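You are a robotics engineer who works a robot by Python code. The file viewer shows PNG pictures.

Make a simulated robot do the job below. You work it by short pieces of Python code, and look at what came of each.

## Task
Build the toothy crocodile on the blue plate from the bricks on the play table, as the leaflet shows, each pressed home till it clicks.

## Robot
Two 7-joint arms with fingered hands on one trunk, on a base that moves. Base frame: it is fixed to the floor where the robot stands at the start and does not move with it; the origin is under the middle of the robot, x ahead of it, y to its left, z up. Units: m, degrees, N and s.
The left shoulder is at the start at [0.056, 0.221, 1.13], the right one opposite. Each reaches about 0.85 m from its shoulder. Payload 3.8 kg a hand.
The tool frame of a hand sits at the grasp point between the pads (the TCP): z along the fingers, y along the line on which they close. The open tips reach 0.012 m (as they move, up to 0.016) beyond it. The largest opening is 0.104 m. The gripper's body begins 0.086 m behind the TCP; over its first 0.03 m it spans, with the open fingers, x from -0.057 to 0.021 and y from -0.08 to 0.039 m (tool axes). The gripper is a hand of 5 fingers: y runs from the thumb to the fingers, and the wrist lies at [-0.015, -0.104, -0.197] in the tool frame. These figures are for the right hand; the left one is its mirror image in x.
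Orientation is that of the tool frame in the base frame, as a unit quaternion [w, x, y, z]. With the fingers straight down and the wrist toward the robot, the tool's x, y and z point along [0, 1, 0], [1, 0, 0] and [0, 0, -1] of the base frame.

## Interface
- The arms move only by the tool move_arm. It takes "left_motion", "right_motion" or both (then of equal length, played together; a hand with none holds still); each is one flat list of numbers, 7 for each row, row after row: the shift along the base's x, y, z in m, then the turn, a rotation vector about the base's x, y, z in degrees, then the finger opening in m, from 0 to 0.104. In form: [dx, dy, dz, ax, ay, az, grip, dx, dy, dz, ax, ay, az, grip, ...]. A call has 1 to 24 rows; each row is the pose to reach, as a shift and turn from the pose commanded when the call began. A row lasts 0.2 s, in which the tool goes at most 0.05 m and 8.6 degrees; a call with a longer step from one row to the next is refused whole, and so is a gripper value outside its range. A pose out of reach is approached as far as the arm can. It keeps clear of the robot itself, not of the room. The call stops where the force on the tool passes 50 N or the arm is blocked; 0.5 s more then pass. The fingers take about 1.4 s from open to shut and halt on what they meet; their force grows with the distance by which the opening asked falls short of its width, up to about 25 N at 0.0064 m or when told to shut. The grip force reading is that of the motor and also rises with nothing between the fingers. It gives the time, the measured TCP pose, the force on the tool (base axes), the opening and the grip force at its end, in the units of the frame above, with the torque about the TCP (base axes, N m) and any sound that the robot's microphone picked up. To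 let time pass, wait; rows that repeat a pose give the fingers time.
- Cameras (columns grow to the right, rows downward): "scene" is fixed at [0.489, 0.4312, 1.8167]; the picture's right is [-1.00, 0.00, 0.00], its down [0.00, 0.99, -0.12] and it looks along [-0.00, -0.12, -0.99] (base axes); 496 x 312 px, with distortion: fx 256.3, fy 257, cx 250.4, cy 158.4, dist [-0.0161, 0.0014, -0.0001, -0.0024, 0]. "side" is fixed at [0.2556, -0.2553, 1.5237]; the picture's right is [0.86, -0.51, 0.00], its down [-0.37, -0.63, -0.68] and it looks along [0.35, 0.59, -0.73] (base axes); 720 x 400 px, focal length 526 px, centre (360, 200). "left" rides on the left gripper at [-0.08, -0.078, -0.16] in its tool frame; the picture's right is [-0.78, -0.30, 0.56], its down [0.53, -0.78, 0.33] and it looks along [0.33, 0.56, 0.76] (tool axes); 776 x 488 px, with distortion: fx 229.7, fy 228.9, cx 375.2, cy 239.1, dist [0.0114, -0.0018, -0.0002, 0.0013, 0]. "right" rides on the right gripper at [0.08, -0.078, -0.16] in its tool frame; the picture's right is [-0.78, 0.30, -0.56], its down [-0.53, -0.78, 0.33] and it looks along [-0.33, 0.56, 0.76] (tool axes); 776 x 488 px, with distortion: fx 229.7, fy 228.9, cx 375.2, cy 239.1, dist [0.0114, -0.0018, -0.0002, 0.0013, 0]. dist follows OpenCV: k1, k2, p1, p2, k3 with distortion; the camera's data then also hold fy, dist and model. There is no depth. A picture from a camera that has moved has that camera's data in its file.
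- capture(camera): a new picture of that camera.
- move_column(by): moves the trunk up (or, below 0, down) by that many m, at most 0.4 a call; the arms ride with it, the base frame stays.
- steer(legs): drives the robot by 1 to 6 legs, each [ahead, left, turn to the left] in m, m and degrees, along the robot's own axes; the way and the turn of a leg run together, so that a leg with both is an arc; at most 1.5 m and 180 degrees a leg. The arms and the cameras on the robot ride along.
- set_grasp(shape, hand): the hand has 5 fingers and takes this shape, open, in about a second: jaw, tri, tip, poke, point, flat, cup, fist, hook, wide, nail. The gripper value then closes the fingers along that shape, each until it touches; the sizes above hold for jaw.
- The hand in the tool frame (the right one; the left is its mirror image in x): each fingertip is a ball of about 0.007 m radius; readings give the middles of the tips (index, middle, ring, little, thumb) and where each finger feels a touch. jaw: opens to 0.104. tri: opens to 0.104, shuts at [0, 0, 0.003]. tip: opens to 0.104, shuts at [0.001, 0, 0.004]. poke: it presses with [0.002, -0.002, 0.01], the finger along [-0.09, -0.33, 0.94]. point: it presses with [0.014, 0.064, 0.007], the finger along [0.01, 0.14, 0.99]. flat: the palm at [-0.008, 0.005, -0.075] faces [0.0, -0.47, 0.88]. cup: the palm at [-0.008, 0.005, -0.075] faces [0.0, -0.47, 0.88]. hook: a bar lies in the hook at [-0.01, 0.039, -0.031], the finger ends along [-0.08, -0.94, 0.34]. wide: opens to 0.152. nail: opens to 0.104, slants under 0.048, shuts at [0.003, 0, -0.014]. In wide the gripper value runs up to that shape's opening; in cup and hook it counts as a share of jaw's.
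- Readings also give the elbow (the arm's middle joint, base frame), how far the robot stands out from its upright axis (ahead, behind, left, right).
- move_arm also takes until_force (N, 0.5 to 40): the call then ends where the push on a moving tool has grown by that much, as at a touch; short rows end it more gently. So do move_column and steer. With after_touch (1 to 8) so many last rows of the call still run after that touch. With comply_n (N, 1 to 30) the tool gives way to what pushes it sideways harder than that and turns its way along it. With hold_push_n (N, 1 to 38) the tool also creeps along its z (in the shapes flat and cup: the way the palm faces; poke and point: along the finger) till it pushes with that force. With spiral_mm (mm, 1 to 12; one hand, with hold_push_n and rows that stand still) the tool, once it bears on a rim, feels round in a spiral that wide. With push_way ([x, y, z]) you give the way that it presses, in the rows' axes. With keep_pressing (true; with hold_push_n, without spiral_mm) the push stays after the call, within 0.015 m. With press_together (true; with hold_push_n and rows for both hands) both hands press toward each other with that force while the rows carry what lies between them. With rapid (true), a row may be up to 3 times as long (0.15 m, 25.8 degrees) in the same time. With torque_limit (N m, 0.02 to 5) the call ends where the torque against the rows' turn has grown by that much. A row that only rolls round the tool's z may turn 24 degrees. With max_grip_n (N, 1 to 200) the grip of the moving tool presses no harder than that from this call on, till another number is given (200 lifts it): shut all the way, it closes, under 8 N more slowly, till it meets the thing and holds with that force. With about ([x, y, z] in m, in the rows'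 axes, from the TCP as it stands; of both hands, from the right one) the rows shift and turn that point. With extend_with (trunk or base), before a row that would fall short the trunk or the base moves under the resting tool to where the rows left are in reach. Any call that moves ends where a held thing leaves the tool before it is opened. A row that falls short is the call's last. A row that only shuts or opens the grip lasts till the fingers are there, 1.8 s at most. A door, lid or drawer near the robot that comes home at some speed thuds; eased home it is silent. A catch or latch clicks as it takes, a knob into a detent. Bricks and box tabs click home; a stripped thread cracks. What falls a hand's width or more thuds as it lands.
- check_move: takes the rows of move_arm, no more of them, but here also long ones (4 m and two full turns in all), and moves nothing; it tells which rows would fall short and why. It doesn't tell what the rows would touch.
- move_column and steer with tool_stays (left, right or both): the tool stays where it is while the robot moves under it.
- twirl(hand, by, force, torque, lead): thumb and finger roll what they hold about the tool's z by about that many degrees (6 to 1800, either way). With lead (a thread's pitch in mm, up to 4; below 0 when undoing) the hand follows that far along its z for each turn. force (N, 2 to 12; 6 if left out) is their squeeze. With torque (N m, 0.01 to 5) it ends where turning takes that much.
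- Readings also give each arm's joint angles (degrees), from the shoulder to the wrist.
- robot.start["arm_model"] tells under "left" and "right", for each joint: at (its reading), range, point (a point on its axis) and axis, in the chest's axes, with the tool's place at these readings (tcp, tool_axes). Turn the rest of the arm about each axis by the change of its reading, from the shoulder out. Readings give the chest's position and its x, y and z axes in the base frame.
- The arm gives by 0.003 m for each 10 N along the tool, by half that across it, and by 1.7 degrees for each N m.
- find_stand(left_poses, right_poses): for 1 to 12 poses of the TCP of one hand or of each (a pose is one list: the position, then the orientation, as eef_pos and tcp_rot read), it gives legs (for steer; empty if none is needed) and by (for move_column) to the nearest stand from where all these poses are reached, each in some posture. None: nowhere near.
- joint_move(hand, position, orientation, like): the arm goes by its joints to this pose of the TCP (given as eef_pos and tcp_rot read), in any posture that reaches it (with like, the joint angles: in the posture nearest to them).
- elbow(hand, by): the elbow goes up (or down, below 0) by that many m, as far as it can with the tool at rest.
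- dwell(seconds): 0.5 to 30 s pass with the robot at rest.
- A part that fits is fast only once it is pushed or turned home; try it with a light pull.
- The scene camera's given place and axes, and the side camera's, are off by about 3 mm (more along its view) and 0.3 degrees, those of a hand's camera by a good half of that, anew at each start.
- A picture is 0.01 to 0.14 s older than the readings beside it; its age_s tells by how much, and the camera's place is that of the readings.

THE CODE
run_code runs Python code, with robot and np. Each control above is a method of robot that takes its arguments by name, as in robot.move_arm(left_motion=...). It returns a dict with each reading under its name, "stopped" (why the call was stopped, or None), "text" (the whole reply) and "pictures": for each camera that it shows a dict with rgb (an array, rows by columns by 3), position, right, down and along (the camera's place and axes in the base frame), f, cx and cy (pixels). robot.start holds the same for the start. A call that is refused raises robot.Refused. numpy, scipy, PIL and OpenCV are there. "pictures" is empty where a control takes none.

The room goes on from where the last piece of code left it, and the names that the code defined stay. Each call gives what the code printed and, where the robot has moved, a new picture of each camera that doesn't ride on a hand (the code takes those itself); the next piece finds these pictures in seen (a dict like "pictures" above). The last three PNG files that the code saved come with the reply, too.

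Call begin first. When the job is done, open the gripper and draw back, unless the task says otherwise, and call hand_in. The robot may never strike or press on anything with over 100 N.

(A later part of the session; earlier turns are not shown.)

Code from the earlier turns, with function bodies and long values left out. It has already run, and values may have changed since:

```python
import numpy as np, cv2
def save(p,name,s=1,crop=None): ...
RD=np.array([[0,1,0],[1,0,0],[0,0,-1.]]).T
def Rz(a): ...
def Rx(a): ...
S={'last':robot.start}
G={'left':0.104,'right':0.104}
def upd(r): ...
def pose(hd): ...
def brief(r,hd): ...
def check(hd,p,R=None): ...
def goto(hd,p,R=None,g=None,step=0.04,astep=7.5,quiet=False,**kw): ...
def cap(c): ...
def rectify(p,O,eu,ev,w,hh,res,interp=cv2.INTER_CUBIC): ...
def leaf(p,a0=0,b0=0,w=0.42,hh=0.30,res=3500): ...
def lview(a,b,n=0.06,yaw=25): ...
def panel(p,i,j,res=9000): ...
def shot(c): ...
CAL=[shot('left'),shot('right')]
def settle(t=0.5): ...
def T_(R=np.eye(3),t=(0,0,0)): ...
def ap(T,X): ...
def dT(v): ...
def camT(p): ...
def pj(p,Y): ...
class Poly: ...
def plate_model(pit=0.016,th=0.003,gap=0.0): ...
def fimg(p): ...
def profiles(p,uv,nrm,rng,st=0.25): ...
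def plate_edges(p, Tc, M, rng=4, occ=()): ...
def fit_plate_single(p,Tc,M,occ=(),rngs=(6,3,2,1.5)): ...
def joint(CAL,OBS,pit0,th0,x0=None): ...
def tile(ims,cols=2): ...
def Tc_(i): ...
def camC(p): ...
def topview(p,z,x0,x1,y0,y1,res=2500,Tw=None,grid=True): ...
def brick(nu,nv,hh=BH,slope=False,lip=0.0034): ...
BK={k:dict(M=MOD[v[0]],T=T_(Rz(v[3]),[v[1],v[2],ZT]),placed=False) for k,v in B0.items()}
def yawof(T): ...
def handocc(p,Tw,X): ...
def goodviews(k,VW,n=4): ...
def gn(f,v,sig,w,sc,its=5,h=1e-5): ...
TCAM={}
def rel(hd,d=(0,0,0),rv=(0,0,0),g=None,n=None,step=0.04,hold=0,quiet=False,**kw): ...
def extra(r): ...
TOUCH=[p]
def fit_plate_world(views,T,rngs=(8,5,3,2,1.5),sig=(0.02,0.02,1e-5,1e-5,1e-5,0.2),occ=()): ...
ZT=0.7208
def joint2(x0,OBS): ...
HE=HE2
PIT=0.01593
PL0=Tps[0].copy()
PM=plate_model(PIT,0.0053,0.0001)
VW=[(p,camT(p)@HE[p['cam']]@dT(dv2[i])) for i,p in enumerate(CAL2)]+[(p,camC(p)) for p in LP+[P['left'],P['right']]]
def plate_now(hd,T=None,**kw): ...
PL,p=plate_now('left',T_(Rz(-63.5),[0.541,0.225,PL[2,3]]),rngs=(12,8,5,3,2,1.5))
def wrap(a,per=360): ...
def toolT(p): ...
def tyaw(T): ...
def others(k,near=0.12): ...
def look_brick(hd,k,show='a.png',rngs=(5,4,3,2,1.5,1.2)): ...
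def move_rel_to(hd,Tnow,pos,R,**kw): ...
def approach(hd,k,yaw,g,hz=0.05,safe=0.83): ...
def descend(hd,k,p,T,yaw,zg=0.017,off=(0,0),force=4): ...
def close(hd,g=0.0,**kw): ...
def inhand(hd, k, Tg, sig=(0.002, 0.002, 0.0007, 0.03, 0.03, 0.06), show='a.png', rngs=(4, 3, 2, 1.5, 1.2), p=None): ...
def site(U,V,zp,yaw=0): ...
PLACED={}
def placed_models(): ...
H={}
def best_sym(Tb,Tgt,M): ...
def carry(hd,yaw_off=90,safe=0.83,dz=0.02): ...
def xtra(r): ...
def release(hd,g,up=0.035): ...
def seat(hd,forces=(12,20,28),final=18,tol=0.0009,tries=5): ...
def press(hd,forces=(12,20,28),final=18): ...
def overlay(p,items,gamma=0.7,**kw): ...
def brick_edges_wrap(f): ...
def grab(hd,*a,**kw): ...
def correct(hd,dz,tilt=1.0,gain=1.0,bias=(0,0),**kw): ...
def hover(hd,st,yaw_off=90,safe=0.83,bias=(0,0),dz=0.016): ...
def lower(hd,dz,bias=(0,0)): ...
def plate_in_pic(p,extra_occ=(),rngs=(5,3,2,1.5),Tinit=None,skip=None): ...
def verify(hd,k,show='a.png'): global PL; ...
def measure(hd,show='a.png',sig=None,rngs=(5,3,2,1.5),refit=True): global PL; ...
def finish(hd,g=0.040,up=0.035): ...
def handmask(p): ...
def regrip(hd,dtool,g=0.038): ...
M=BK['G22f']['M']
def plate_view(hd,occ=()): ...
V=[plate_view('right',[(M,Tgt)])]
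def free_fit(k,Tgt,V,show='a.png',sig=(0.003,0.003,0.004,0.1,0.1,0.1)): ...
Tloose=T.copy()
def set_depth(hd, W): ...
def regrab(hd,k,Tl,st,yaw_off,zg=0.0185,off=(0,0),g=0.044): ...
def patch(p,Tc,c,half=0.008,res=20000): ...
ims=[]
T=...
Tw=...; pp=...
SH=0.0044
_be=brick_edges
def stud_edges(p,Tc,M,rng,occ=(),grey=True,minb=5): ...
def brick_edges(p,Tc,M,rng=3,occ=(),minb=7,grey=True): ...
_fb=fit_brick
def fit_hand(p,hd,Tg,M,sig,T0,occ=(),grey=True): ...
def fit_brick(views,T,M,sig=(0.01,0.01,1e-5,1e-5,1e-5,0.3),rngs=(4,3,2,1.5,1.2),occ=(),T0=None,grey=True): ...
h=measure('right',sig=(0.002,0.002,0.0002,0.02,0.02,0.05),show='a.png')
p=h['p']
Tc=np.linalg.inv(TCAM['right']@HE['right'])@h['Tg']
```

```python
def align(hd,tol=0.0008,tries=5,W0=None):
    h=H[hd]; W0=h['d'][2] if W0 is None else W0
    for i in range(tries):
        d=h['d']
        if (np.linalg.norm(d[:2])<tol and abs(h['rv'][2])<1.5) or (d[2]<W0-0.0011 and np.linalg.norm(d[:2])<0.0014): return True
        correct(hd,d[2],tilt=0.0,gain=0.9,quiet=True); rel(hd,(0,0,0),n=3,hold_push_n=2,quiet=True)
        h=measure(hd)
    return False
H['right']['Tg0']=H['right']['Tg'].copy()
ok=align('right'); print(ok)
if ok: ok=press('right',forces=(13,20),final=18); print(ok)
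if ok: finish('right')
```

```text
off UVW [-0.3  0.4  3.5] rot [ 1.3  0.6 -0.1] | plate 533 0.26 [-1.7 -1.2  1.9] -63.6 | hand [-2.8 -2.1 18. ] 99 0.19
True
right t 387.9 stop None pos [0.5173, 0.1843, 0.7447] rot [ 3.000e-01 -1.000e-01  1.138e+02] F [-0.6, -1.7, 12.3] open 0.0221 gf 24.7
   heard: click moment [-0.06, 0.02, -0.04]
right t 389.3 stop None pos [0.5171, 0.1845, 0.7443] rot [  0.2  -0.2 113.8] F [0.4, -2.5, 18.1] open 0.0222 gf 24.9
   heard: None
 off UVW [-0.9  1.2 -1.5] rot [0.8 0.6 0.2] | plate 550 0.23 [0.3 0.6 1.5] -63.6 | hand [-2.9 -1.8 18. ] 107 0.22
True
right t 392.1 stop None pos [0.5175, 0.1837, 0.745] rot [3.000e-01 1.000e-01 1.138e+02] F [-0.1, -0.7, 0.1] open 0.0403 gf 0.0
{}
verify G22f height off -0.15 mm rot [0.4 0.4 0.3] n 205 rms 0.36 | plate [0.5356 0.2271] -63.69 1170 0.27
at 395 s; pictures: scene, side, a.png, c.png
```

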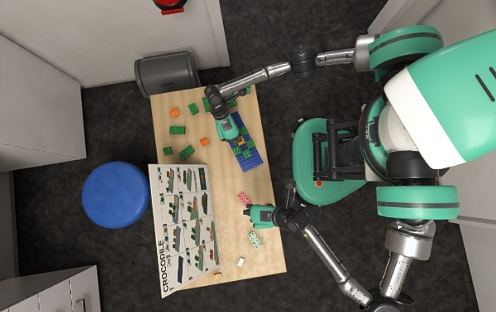

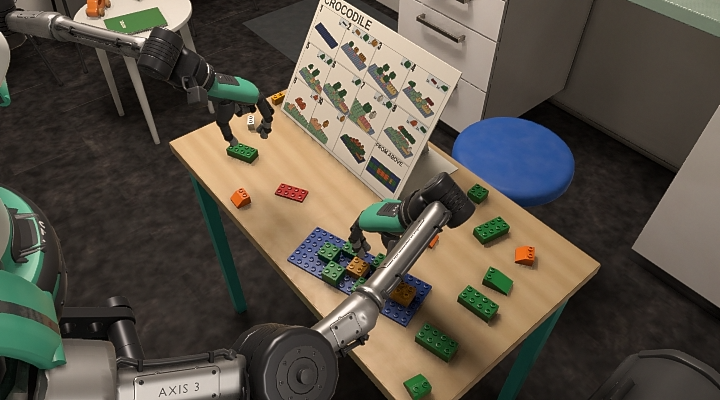

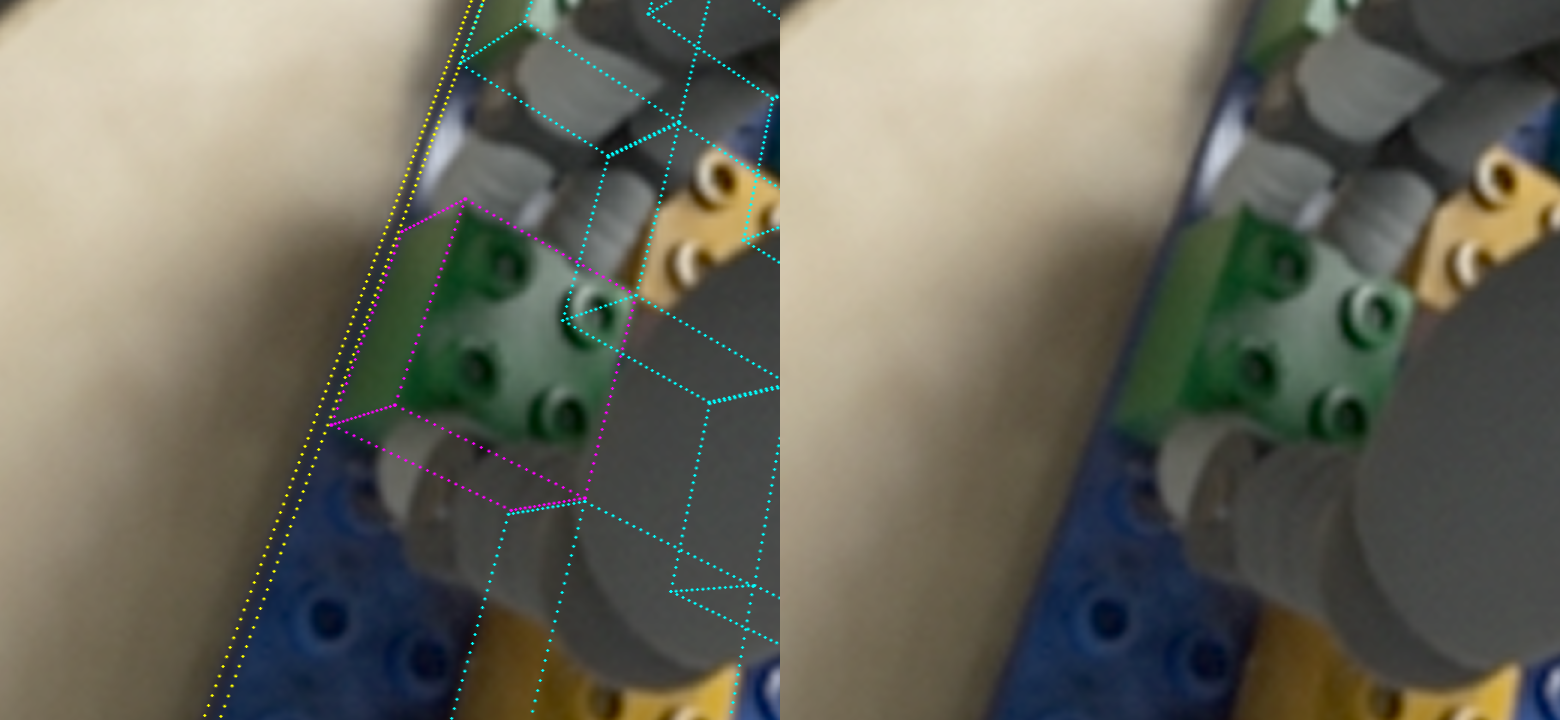

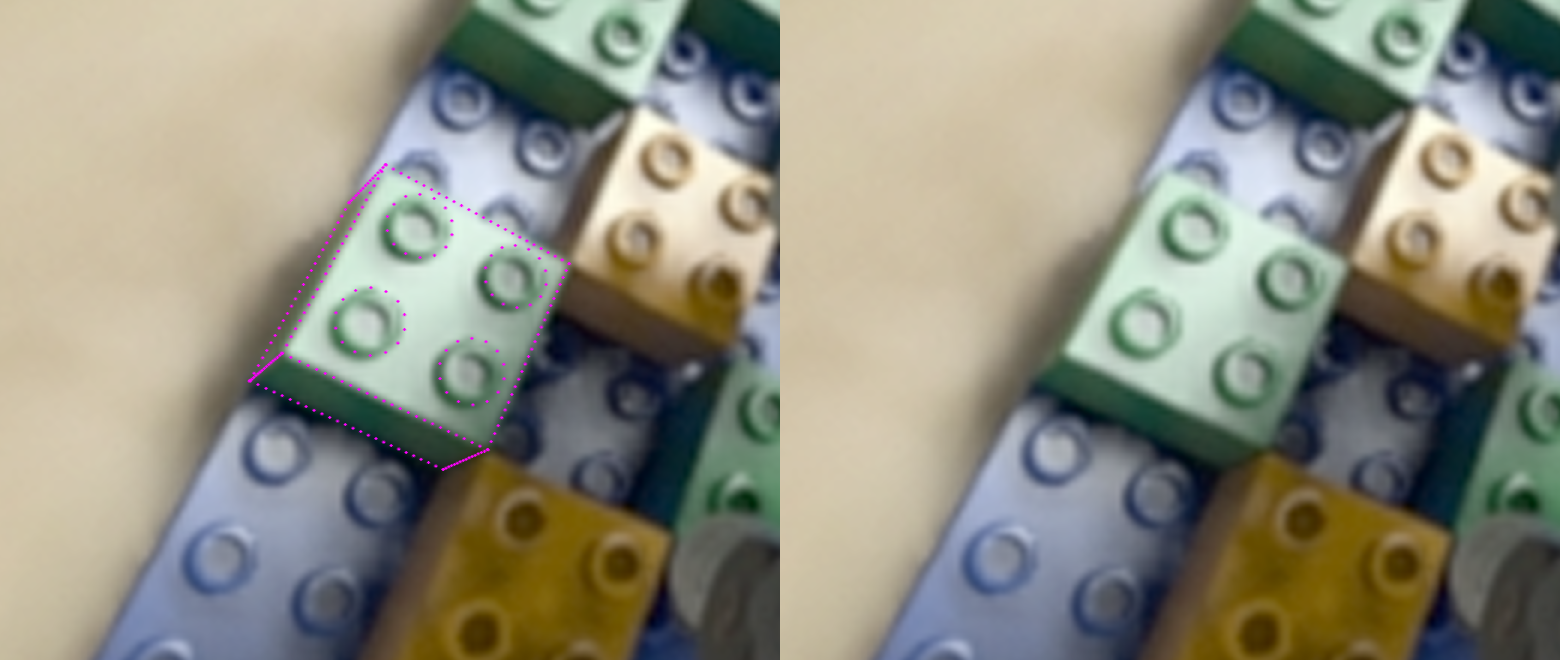

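```python
rel('right',(0,0,0.05),quiet=True); goto('right',[0.56,0.05,0.87],Rz(50)@RD); goto('right',[0.53,-0.10,0.90],Rz(10)@RD)
b=BK['R24']; vs=[VW[i] for i in (1,2,5,6,9,10,11)]
for hh in(0.0055,0.0064,0.008,0.0096):
    T,inf=fit_brick(vs,b['T'],brick(4,2,hh),rngs=(3,2,1.5,1.2)); print(hh,inf['n'],round(inf['rms'],2),round(inf['score']))
p,T,inf=approach('left','R24',37.8,0.050)
```

```text
right t 398.1 stop None pos [0.5609, 0.0526, 0.871] rot [-0.3  0.1 49.8] F [-0.1, 0.8, 0.1] open 0.0403 gf 0.1
right t 399.8 stop None pos [0.5324, -0.1019, 0.8993] rot [0.3 0.2 9.9] F [-0.2, 0.3, -0.1] open 0.0403 gf 0.0
0.0055 1899 0.3 1115
0.0064 1921 0.37 1060
0.008 1861 0.67 776
0.0096 1465 0.66 600
left t 402.3 stop None pos [0.5197, 0.4745, 0.7709] rot [ 0.2  0.2 37.9] F [-0.4, -0.6, 0.4] open 0.0485 gf 0.1
R24 seen [0.5189 0.4735] -52.0 shift mm [-0.6 -1.6] n 249 rms 0.51 score 92
at 403 s; pictures: scene, side, a.png
```

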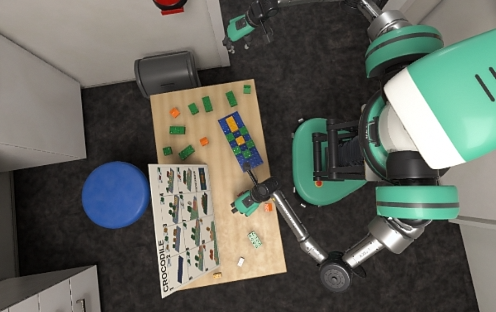

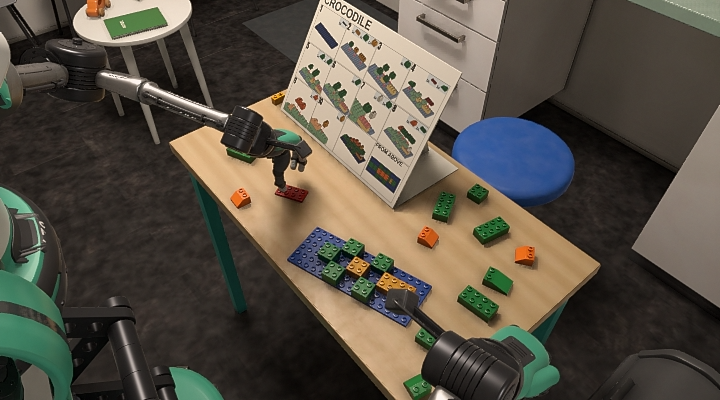

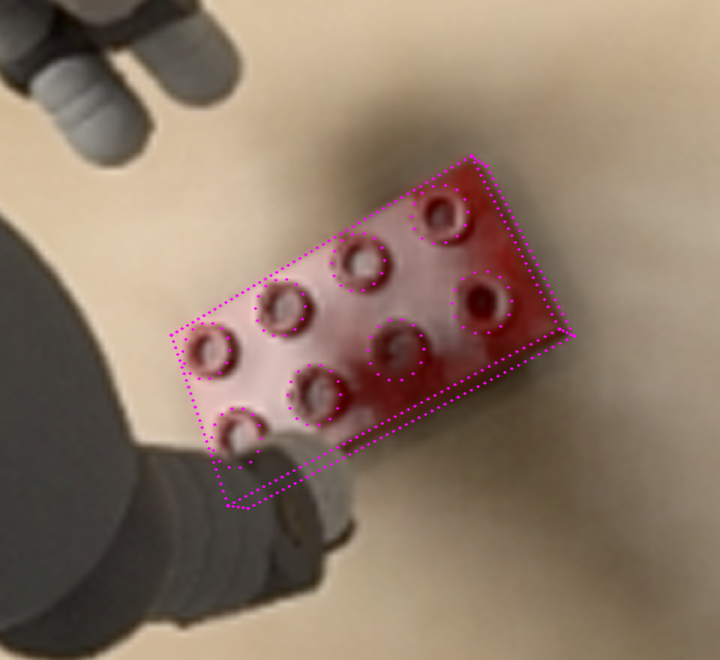

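```python
def grab(hd,k,p,T,yaw,zg=0.018,off=(0,0),lift=0.04,totable=False,**kw):
    BK[k]['T']=T
    r=descend(hd,k,p,T,yaw,zg+(0.003 if totable else 0),off)
    if r['stopped']: print('STOPPED on the way down',r.get(hd+'_touch')); return None
    ZB={'left':0.0,'right':0.0012}[hd]
    for i in range(3):
        zs=[r[hd+'_eef_pos'][2]]; r=settle(); zs.append(r[hd+'_eef_pos'][2])
        p1,T1,inf=look_brick(hd,k,show=None,rngs=(3,2,1.5,1.2))
        Tg0=np.linalg.inv(toolT(p1))@T1
        z=np.mean(zs)-ZT-ZB; cam=(TCAM[hd]@HE[hd])[:3,3]; v=Tg0[:3,3]-cam
        Tg0[:3,3]=cam+v*(z-cam[2])/v[2]
        e=Tg0[:3,3]-np.array([-off[0],-off[1]-0.001,zg+(0.003 if totable else 0)]); print('   grip error',(e*1000).round(1))
        if (abs(e[0])<0.0013 and abs(e[1])<0.002 and abs(e[2])<0.0011) or i==2: break
        r=rel(hd,pose(hd)[1]@e*0.8,hold=1,quiet=True,until_force=4)
    if totable:
        r=rel(hd,(0,0,-0.007),n=7,until_force=2.5); r=settle(); z2=r[hd+'_eef_pos'][2]-ZT-ZB; print('   on table',z2); Tg0[2,3]=0.012
    r=close(hd,**kw)
    r=rel(hd,(0,0,lift),step=0.008)
    if 'heard' in r: print('heard',r['heard'])
    settle()
    p3,Tg,inf=inhand(hd,k,Tg0,sig=(0.002,0.002,0.0002,0.03,0.03,0.06),show='b.png')
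    H[hd]=dict(k=k,Tg=Tg,Tg0=Tg.copy()); return H[hd]
h=grab('left','R24',p,T,37.8,zg=0.012,totable=True,max_grip_n=14)
print(xtra(S['last']))
```

```text
left t 404.8 stop None pos [0.5206, 0.4743, 0.735] rot [ 0.1 -0.2 38. ] F [-0.3, 0.5, -0.3] open 0.0485 gf 0.1
R24 seen [0.5189 0.4737] -52.2 shift mm [-0.1  0.3] n 230 rms 0.53 score 83
   grip error [ 0.3 -0.6 -0.7]
left t 407.4 stop stopped in row 7 (left hand): the force on the tool changed by as much as was asked; the commanded pose now lies on the row's line, as far along as the tool got pos [0.5213, 0.4727, 0.7317] rot [ 0.  -0.2 38. ] F [0.1, 1.1, 1.2] open 0.0497 gf 0.2
   on table 0.01090000000000002
left t 409.0 stop None pos [0.5212, 0.4724, 0.7322] rot [-0.1 -0.2 38. ] F [-0.2, -0.1, 3.2] open 0.0271 gf 1.2
tips [[-0.0089, 0.0182, 0.0038], [0.0087, 0.0184, 0.0044], [0.0003, -0.0251, 0.0024]] touch [[-0.0095, 0.0134, 0.0059], [0.0089, 0.0133, 0.0057], None, None, [-0.0031, -0.025, 0.0101]]
left t 410.5 stop None pos [0.5197, 0.4752, 0.7729] rot [ 0.  -0.3 38. ] F [0.4, -0.3, -0.6] open 0.0 gf 4.3
in hand [-3.1  1.9 12. ] tilt [ 0.4 -0.8] yaw -90.5 n 98 rms 0.92 sd [0.5  0.35 0.2 ] [1.4 1.6 0.8]
{'left_mean force': [-0.15, -0.29, 0.0]}
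at 411 s; pictures: scene, side, b.png
```

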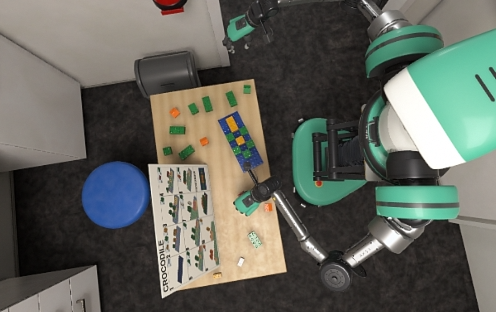

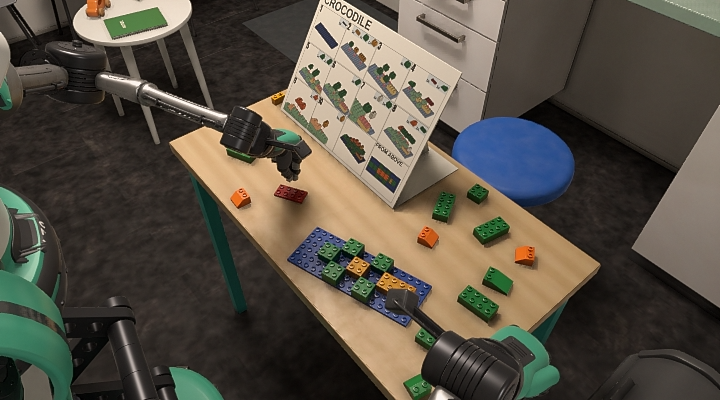

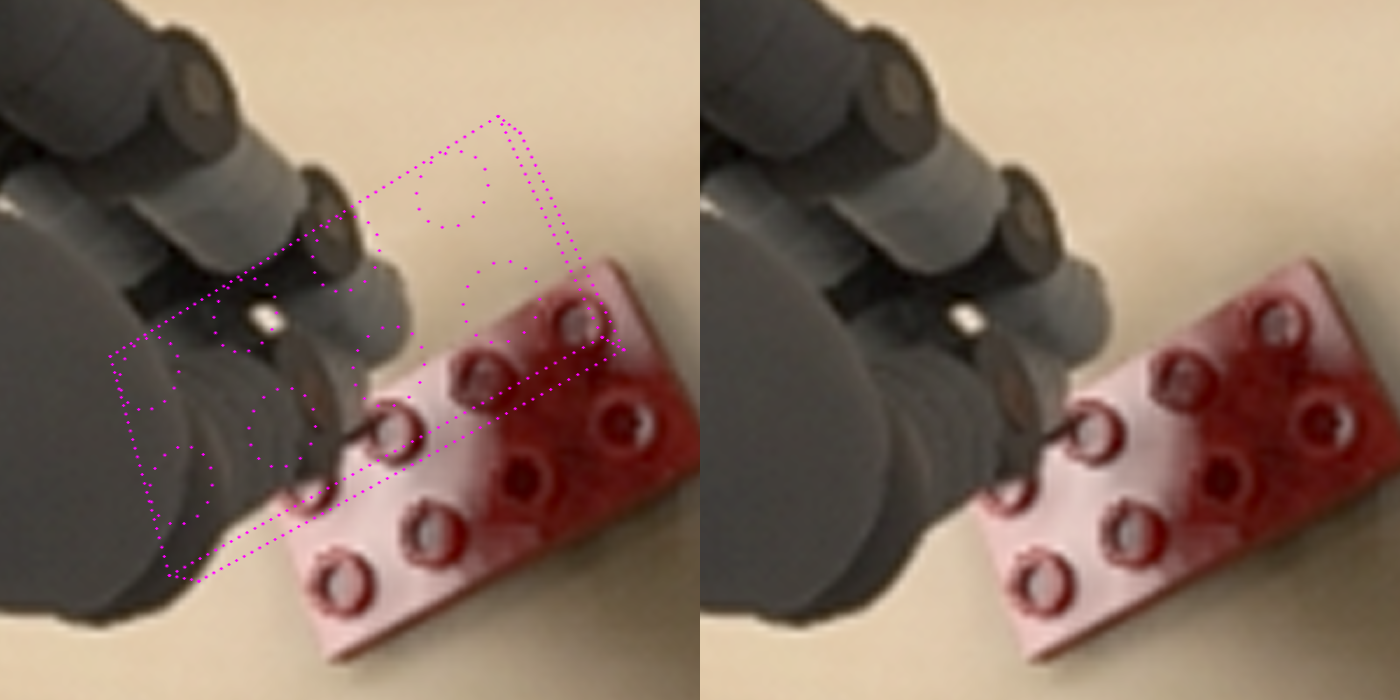

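```python
def close(hd,g=0.0,**kw):
    need=0.8*min(25,kw.get('max_grip_n',25))
    for i in range(4):
        r=rel(hd,g=g,n=1,hold=2,quiet=True,**kw)
        if r[hd+'_grasp_force']>need: break
    brief(r,hd); print('tips',np.array(r[hd+'_fingertips'])[[0,1,4]].tolist(),'touch',r.get(hd+'_touch')); return r
rel('left',g=0.046,n=1,hold=1); settle()
p,T,inf=look_brick('left','R24')
h=grab('left','R24',p,T,37.8,zg=0.012,totable=True,max_grip_n=14,lift=0.02)
print(xtra(S['last']))
```

```text
left t 412.3 stop None pos [0.5197, 0.4753, 0.7727] rot [ 0.1 -0.2 38. ] F [-0.3, 0.0, 0.0] open 0.0439 gf 0.1
R24 seen [0.5168 0.4725] -50.9 shift mm [-2.1 -0.9] n 232 rms 0.64 score 75
left t 415.1 stop None pos [0.5175, 0.4721, 0.7372] rot [-0.2  0.4 39.1] F [-0.6, 0.2, 1.1] open 0.0439 gf 0.1
R24 seen [0.5155 0.4714] -51.5 shift mm [-1.3 -1.1] n 221 rms 0.42 score 94
   grip error [1.6 1.  1.5]
R24 seen [0.5143 0.4722] -51.2 shift mm [-2.5 -0.3] n 224 rms 0.56 score 88
   grip error [ 0.2  0.  -0.2]
left t 418.4 stop stopped in row 6 (left hand): the force on the tool changed by as much as was asked; the commanded pose now lies on the row's line, as far along as the tool got pos [0.5162, 0.472, 0.7316] rot [-0.2  0.4 39.1] F [-0.1, 0.0, 1.1] open 0.0453 gf 0.1
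   on table 0.01090000000000002
left t 422.3 stop None pos [0.516, 0.4726, 0.7341] rot [-0.2  0.2 39.1] F [0.2, 0.3, 5.4] open 0.0227 gf 4.9
tips [[-0.0086, 0.0191, 0.0044], [0.0089, 0.0187, 0.0038], [0.0, -0.0203, 0.0032]] touch [[-0.0074, 0.0149, 0.0074], [0.0093, 0.0155, 0.0079], None, None, [0.0006, -0.0164, 0.0089]]
left t 423.4 stop stopped in row 3 (left hand): the held thing left the tool; the commanded pose is now the measured one pos [0.5174, 0.4722, 0.7455] rot [-0.2  0.4 38.9] F [0.3, 0.0, -0.2] open 0.0062 gf 0.0
in hand [-3.8 -1.6 12. ] tilt [-0.6 -1.5] yaw -90.4 n 144 rms 0.83 sd [0.38 0.28 0.2 ] [1.3 1.4 0.6]
{'left_mean force': [-0.12, 0.1, -0.07]}
at 424 s; pictures: scene, side, a.png, b.png
```

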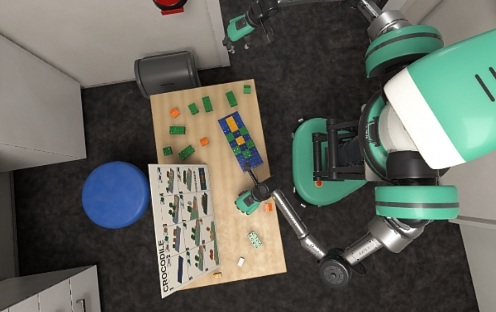

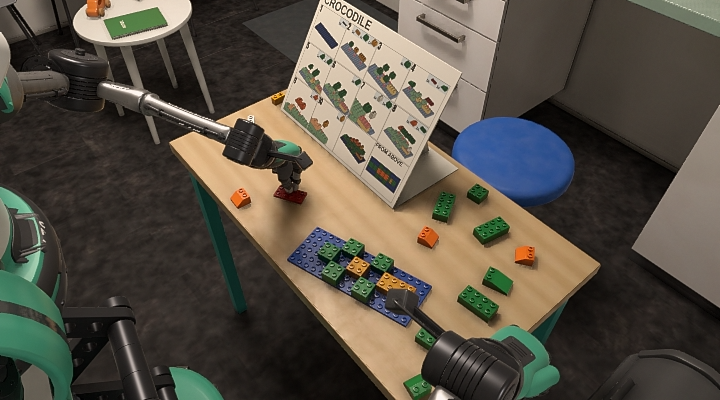

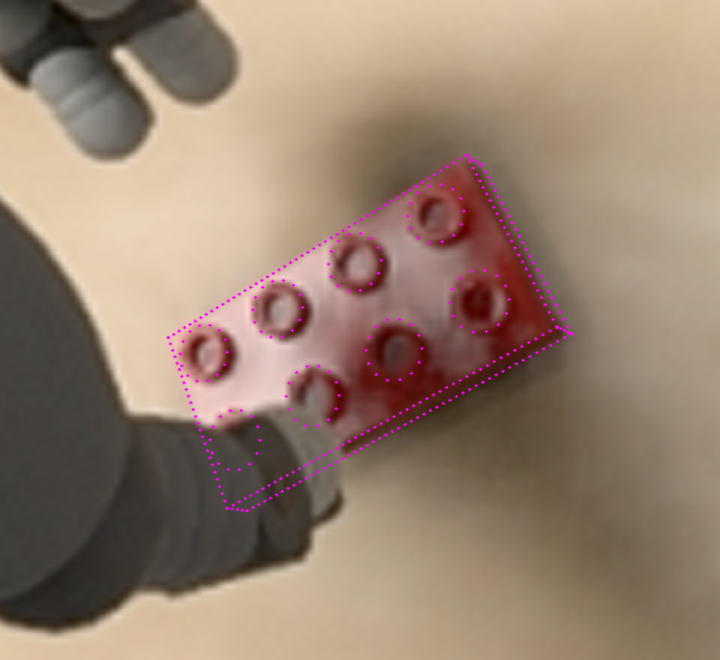

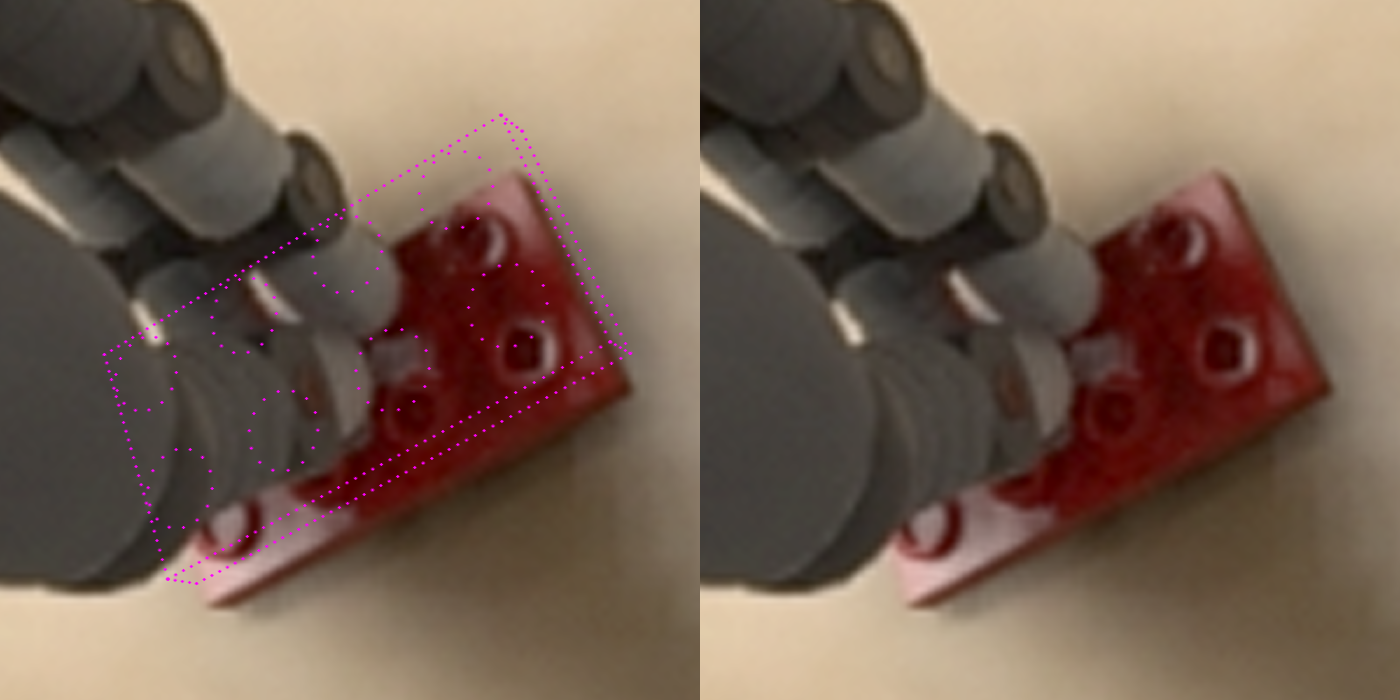

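```python
rel('left',(0,0,0.04),step=0.01)
r=upd(robot.set_grasp(shape='nail',hand='left')); G['left']=0.104
r=rel('left',g=0.042,n=1,hold=2); r=settle(); print(r['left_fingertips'])
p,T,inf=look_brick('left','R24')
save(p,'b.png',2)
```

```text
left t 425.2 stop None pos [0.5162, 0.4733, 0.7871] rot [-0.2  0.4 38.9] F [0.7, -0.3, -0.4] open 0.0002 gf 13.8
left t 427.8 stop None pos [0.5164, 0.4732, 0.7868] rot [-0.2  0.4 38.9] F [0.0, 1.1, -0.3] open 0.0416 gf 0.2
[[-0.0011, 0.0282, -0.0144], [0.0093, -0.0036, -0.0473], [0.0252, -0.0078, -0.0551], [0.0359, -0.0083, -0.0604], [-0.0002, -0.0292, -0.0149]]
R24 seen [0.515  0.4713] -51.9 shift mm [-1.8 -1.2] n 281 rms 0.35 score 121
at 428 s; pictures: scene, side, a.png, b.png
```

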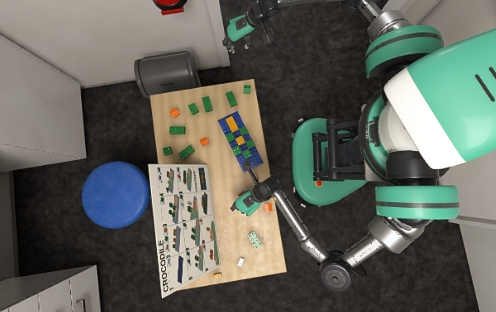

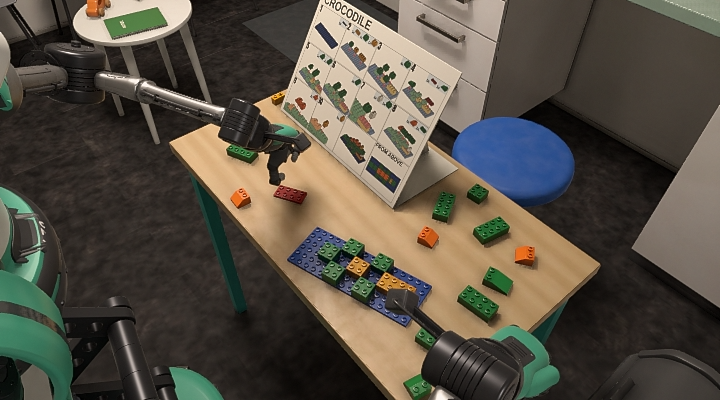

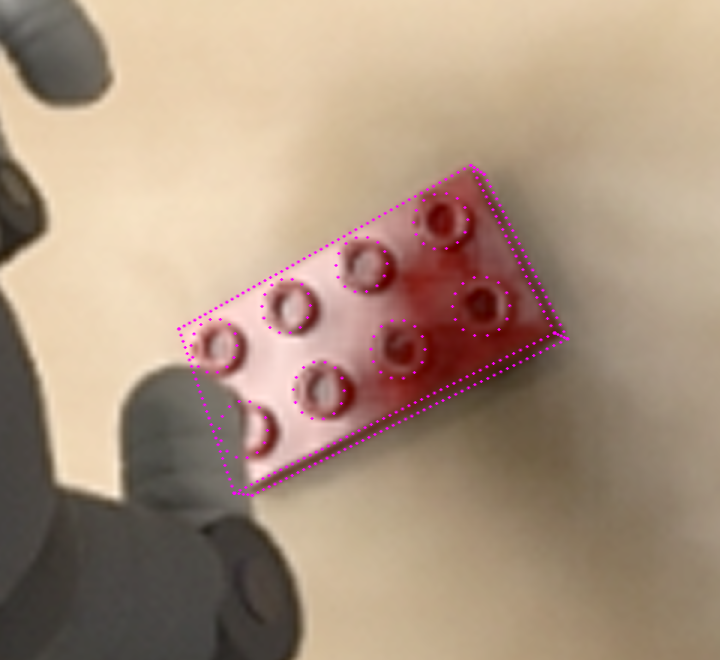

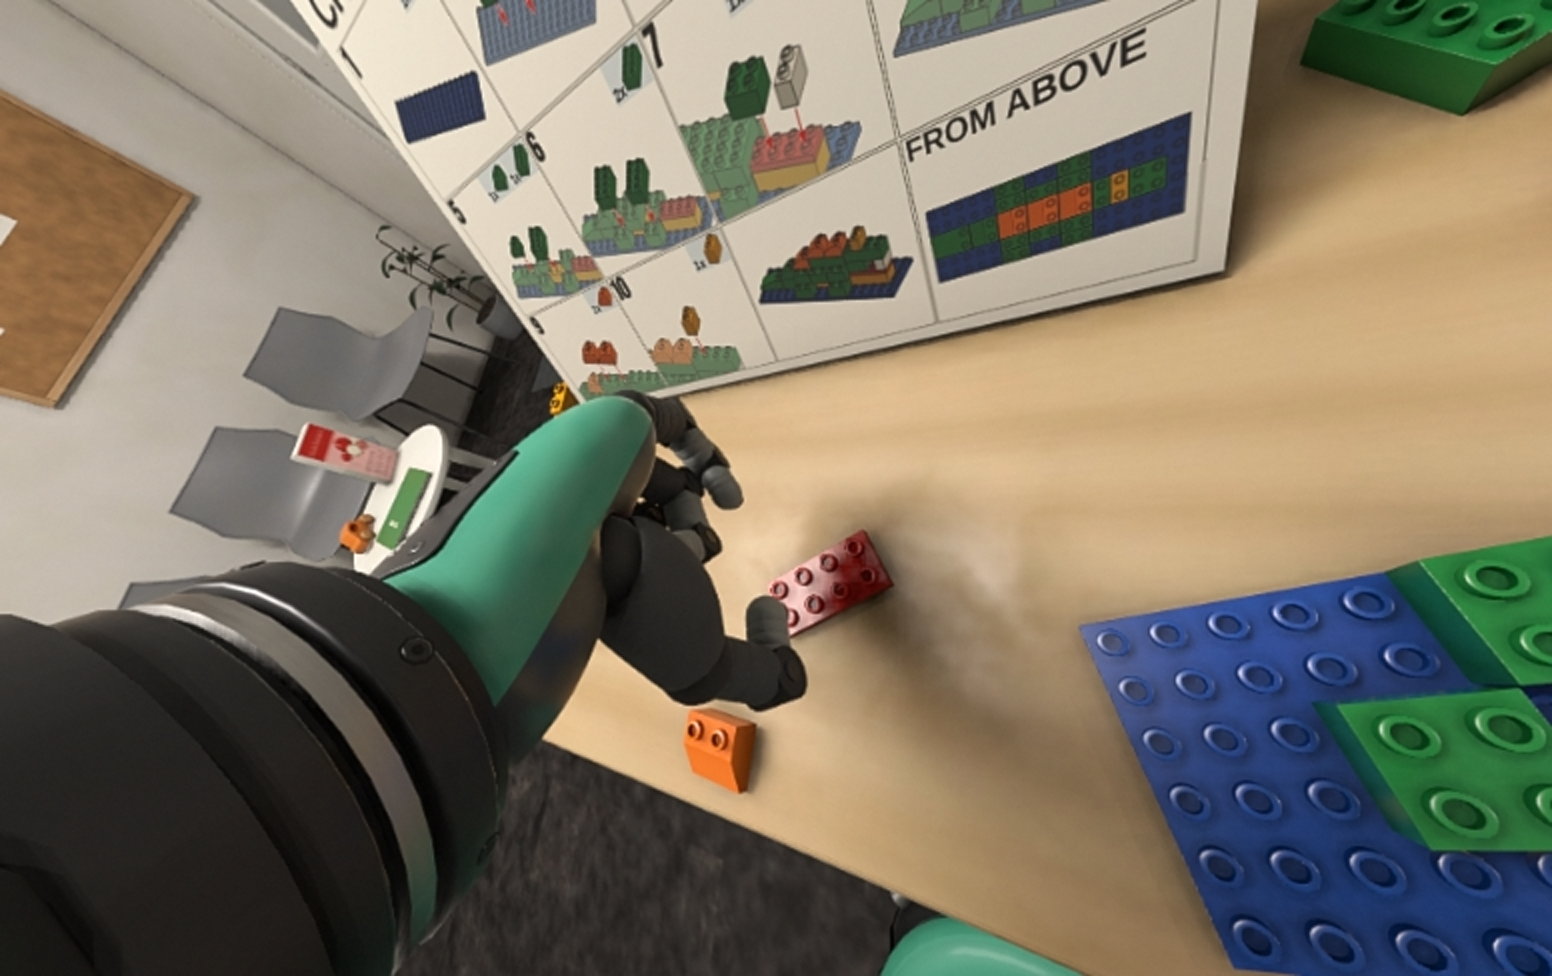

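```python
BK['R24']['T']=T
r=descend('left','R24',p,T,38,zg=0.004,force=3); settle()
p,T,inf=look_brick('left','R24',show='a.png'); BK['R24']['T']=T
Tg0=np.linalg.inv(toolT(p))@T; print(Tg0[:3,3])
e=Tg0[:3,3]*[1,1,0]-[-0.001,-0.0005,0]
if np.abs(e).max()>0.001: rel('left',pose('left')[1]@e*0.8,hold=1,quiet=True)
r=rel('left',(0,0,-0.016),n=12,until_force=2.5); print(r.get('left_touch'))
r=rel('left',(0,0,0),n=3,hold_push_n=3); zt=r['left_eef_pos'][2]
r=rel('left',g=0.0,n=1,hold=8,hold_push_n=3,max_grip_n=5); print(r['left_fingertips'],r.get('left_touch'))
p=shot('left'); save(overlay(p,[],center=(385,275),half=(70,60),s=6),'b.png')
```

```text
left t 432.3 stop None pos [0.5146, 0.4709, 0.7271] rot [-0.4 -0.1 38. ] F [0.0, 0.0, -1.1] open 0.0416 gf 0.1
R24 seen [0.5145 0.4706] -50.9 shift mm [-0.5 -0.7] n 230 rms 0.50 score 82
[ 0.00050435 -0.00078824  0.00533931]
left t 436.3 stop stopped in row 12 (left hand): the force on the tool changed by as much as was asked; the commanded pose now lies on the row's line, as far along as the tool got pos [0.5131, 0.4736, 0.7149] rot [-0.4 -0.2 37.9] F [0.5, 0.8, 2.2] open 0.0417 gf 0.0
[[-0.0055, 0.0248, -0.0074], None, None, None, None]
left t 437.1 stop None pos [0.5131, 0.4734, 0.7151] rot [-0.5 -0.3 37.9] F [-0.8, 0.5, 2.7] open 0.0417 gf 0.0
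left t 439.5 stop None pos [0.5123, 0.4714, 0.7131] rot [-0.5 -0.2 37.9] F [-0.5, -0.2, 3.3] open 0.0279 gf 4.9
[[-0.0015, 0.0202, -0.0139], [0.01, -0.0032, -0.0571], [0.0243, -0.0044, -0.064], [0.0372, -0.0062, -0.0686], [-0.0016, -0.0219, -0.0154]] [[-0.0011, 0.0149, -0.0113], None, None, None, [-0.0002, -0.0158, -0.0099]]
at 440 s; pictures: scene, side, a.png, b.png
```

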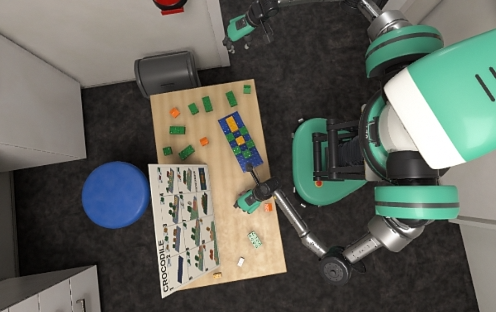

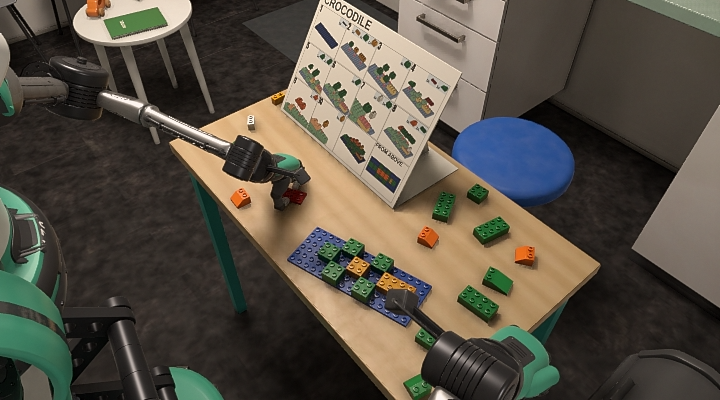

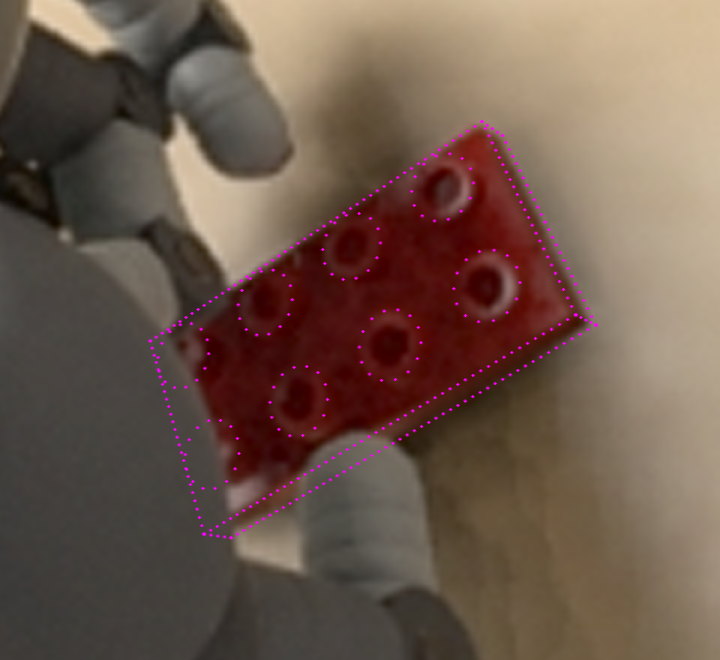

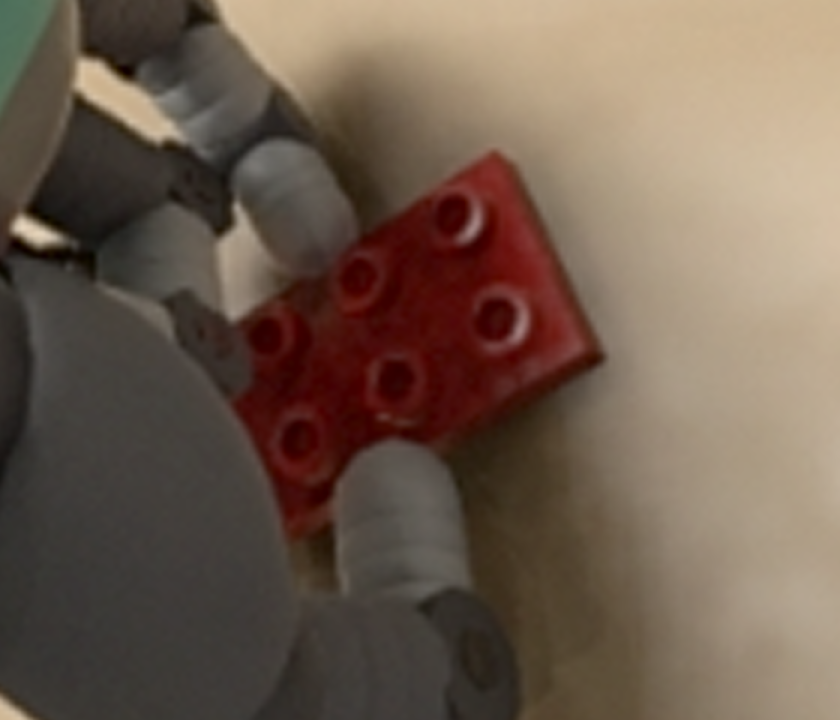

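```python
r=rel('left',(0,0,0.024),n=3); r=settle(); brief(r,'left'); print(r.get('left_touch'),r.get('heard'))
Tg0[:3,3]=[-0.001,-0.001,-0.0075]
p3,Tg,inf=inhand('left','R24',Tg0,sig=(0.002,0.002,0.0005,0.06,0.06,0.06),show='b.png')
```

```text
left t 440.6 stop None pos [0.5117, 0.4698, 0.7351] rot [-0.5 -0.2 37.9] F [0.2, -0.5, -0.2] open 0.0274 gf 4.7
left t 441.1 stop None pos [0.5119, 0.4699, 0.7349] rot [-0.5 -0.2 37.9] F [-0.2, 0.0, 0.4] open 0.0274 gf 4.5
[[-0.0009, 0.0153, -0.0111], None, None, None, [0.0004, -0.0154, -0.0101]] None
in hand [-1.  -0.9 -7.2] tilt [ 1.2 -4.5] yaw -89.3 n 209 rms 0.41 sd [0.31 0.31 0.45] [0.8 1.1 0.6]
at 441 s; pictures: scene, side, b.png
```

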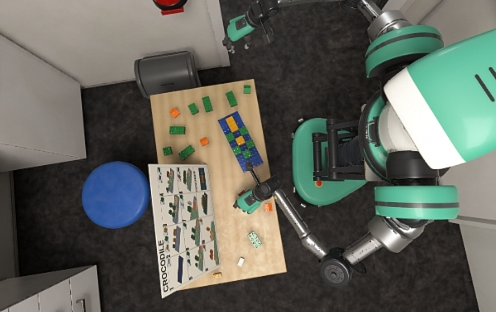

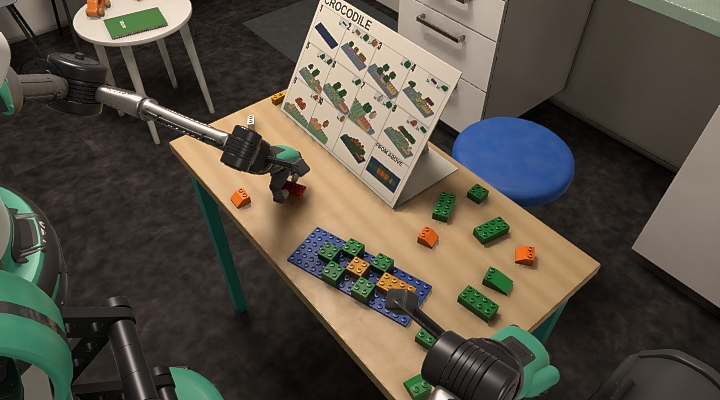

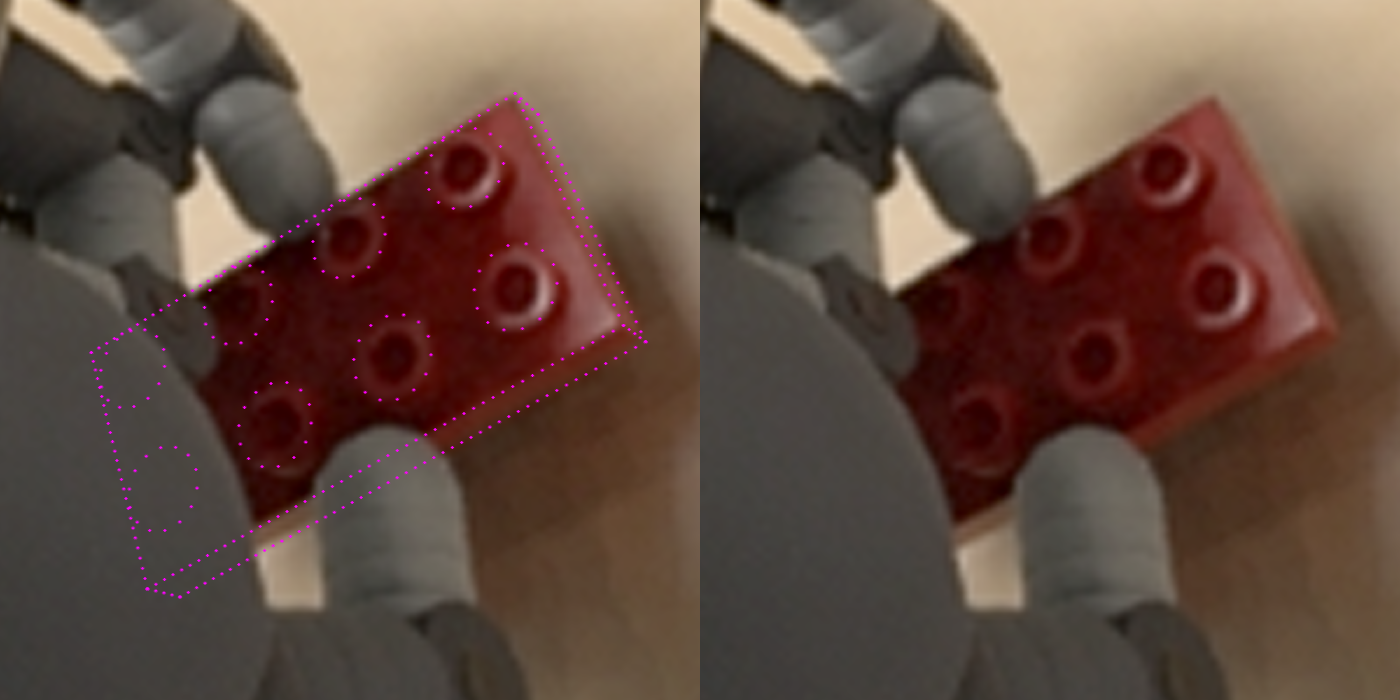

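```python
H['left']=dict(k='R24',Tg=Tg,Tg0=Tg.copy(),site=site(5,0,3))
SIGP=(0.001,0.001,0.0002,0.05,0.05,0.03)
R=Rz(yawof(PL)+90)@RD; pos=ap(PL,site(5,0,3)[:3,3])
goto('left',[0.512,0.47,0.80],step=0.02,quiet=True)
goto('left',[pos[0],pos[1],0.80],R,step=0.02,astep=3)
goto('left',pos+[0,0,0.022],R,step=0.01); settle()
h=measure('left',sig=SIGP)
```

```text
left t 446.7 stop None pos [0.5695, 0.1555, 0.7981] rot [ 0.2 -0.2 26.6] F [0.1, 0.1, -0.2] open 0.0273 gf 5.2
left t 447.6 stop None pos [0.5707, 0.157, 0.7688] rot [ 0.6 -0.2 26.1] F [1.1, -0.5, -0.2] open 0.0273 gf 4.9
 off UVW [-0.4 -1.6 29.5] rot [-0.9  9.9  1.9] | plate 703 0.25 [ 1.3  0.5 -0. ] -63.6 | hand [-0.7 -1.2 -7.2] 195 0.32
at 448 s; pictures: scene, side, a.png
```

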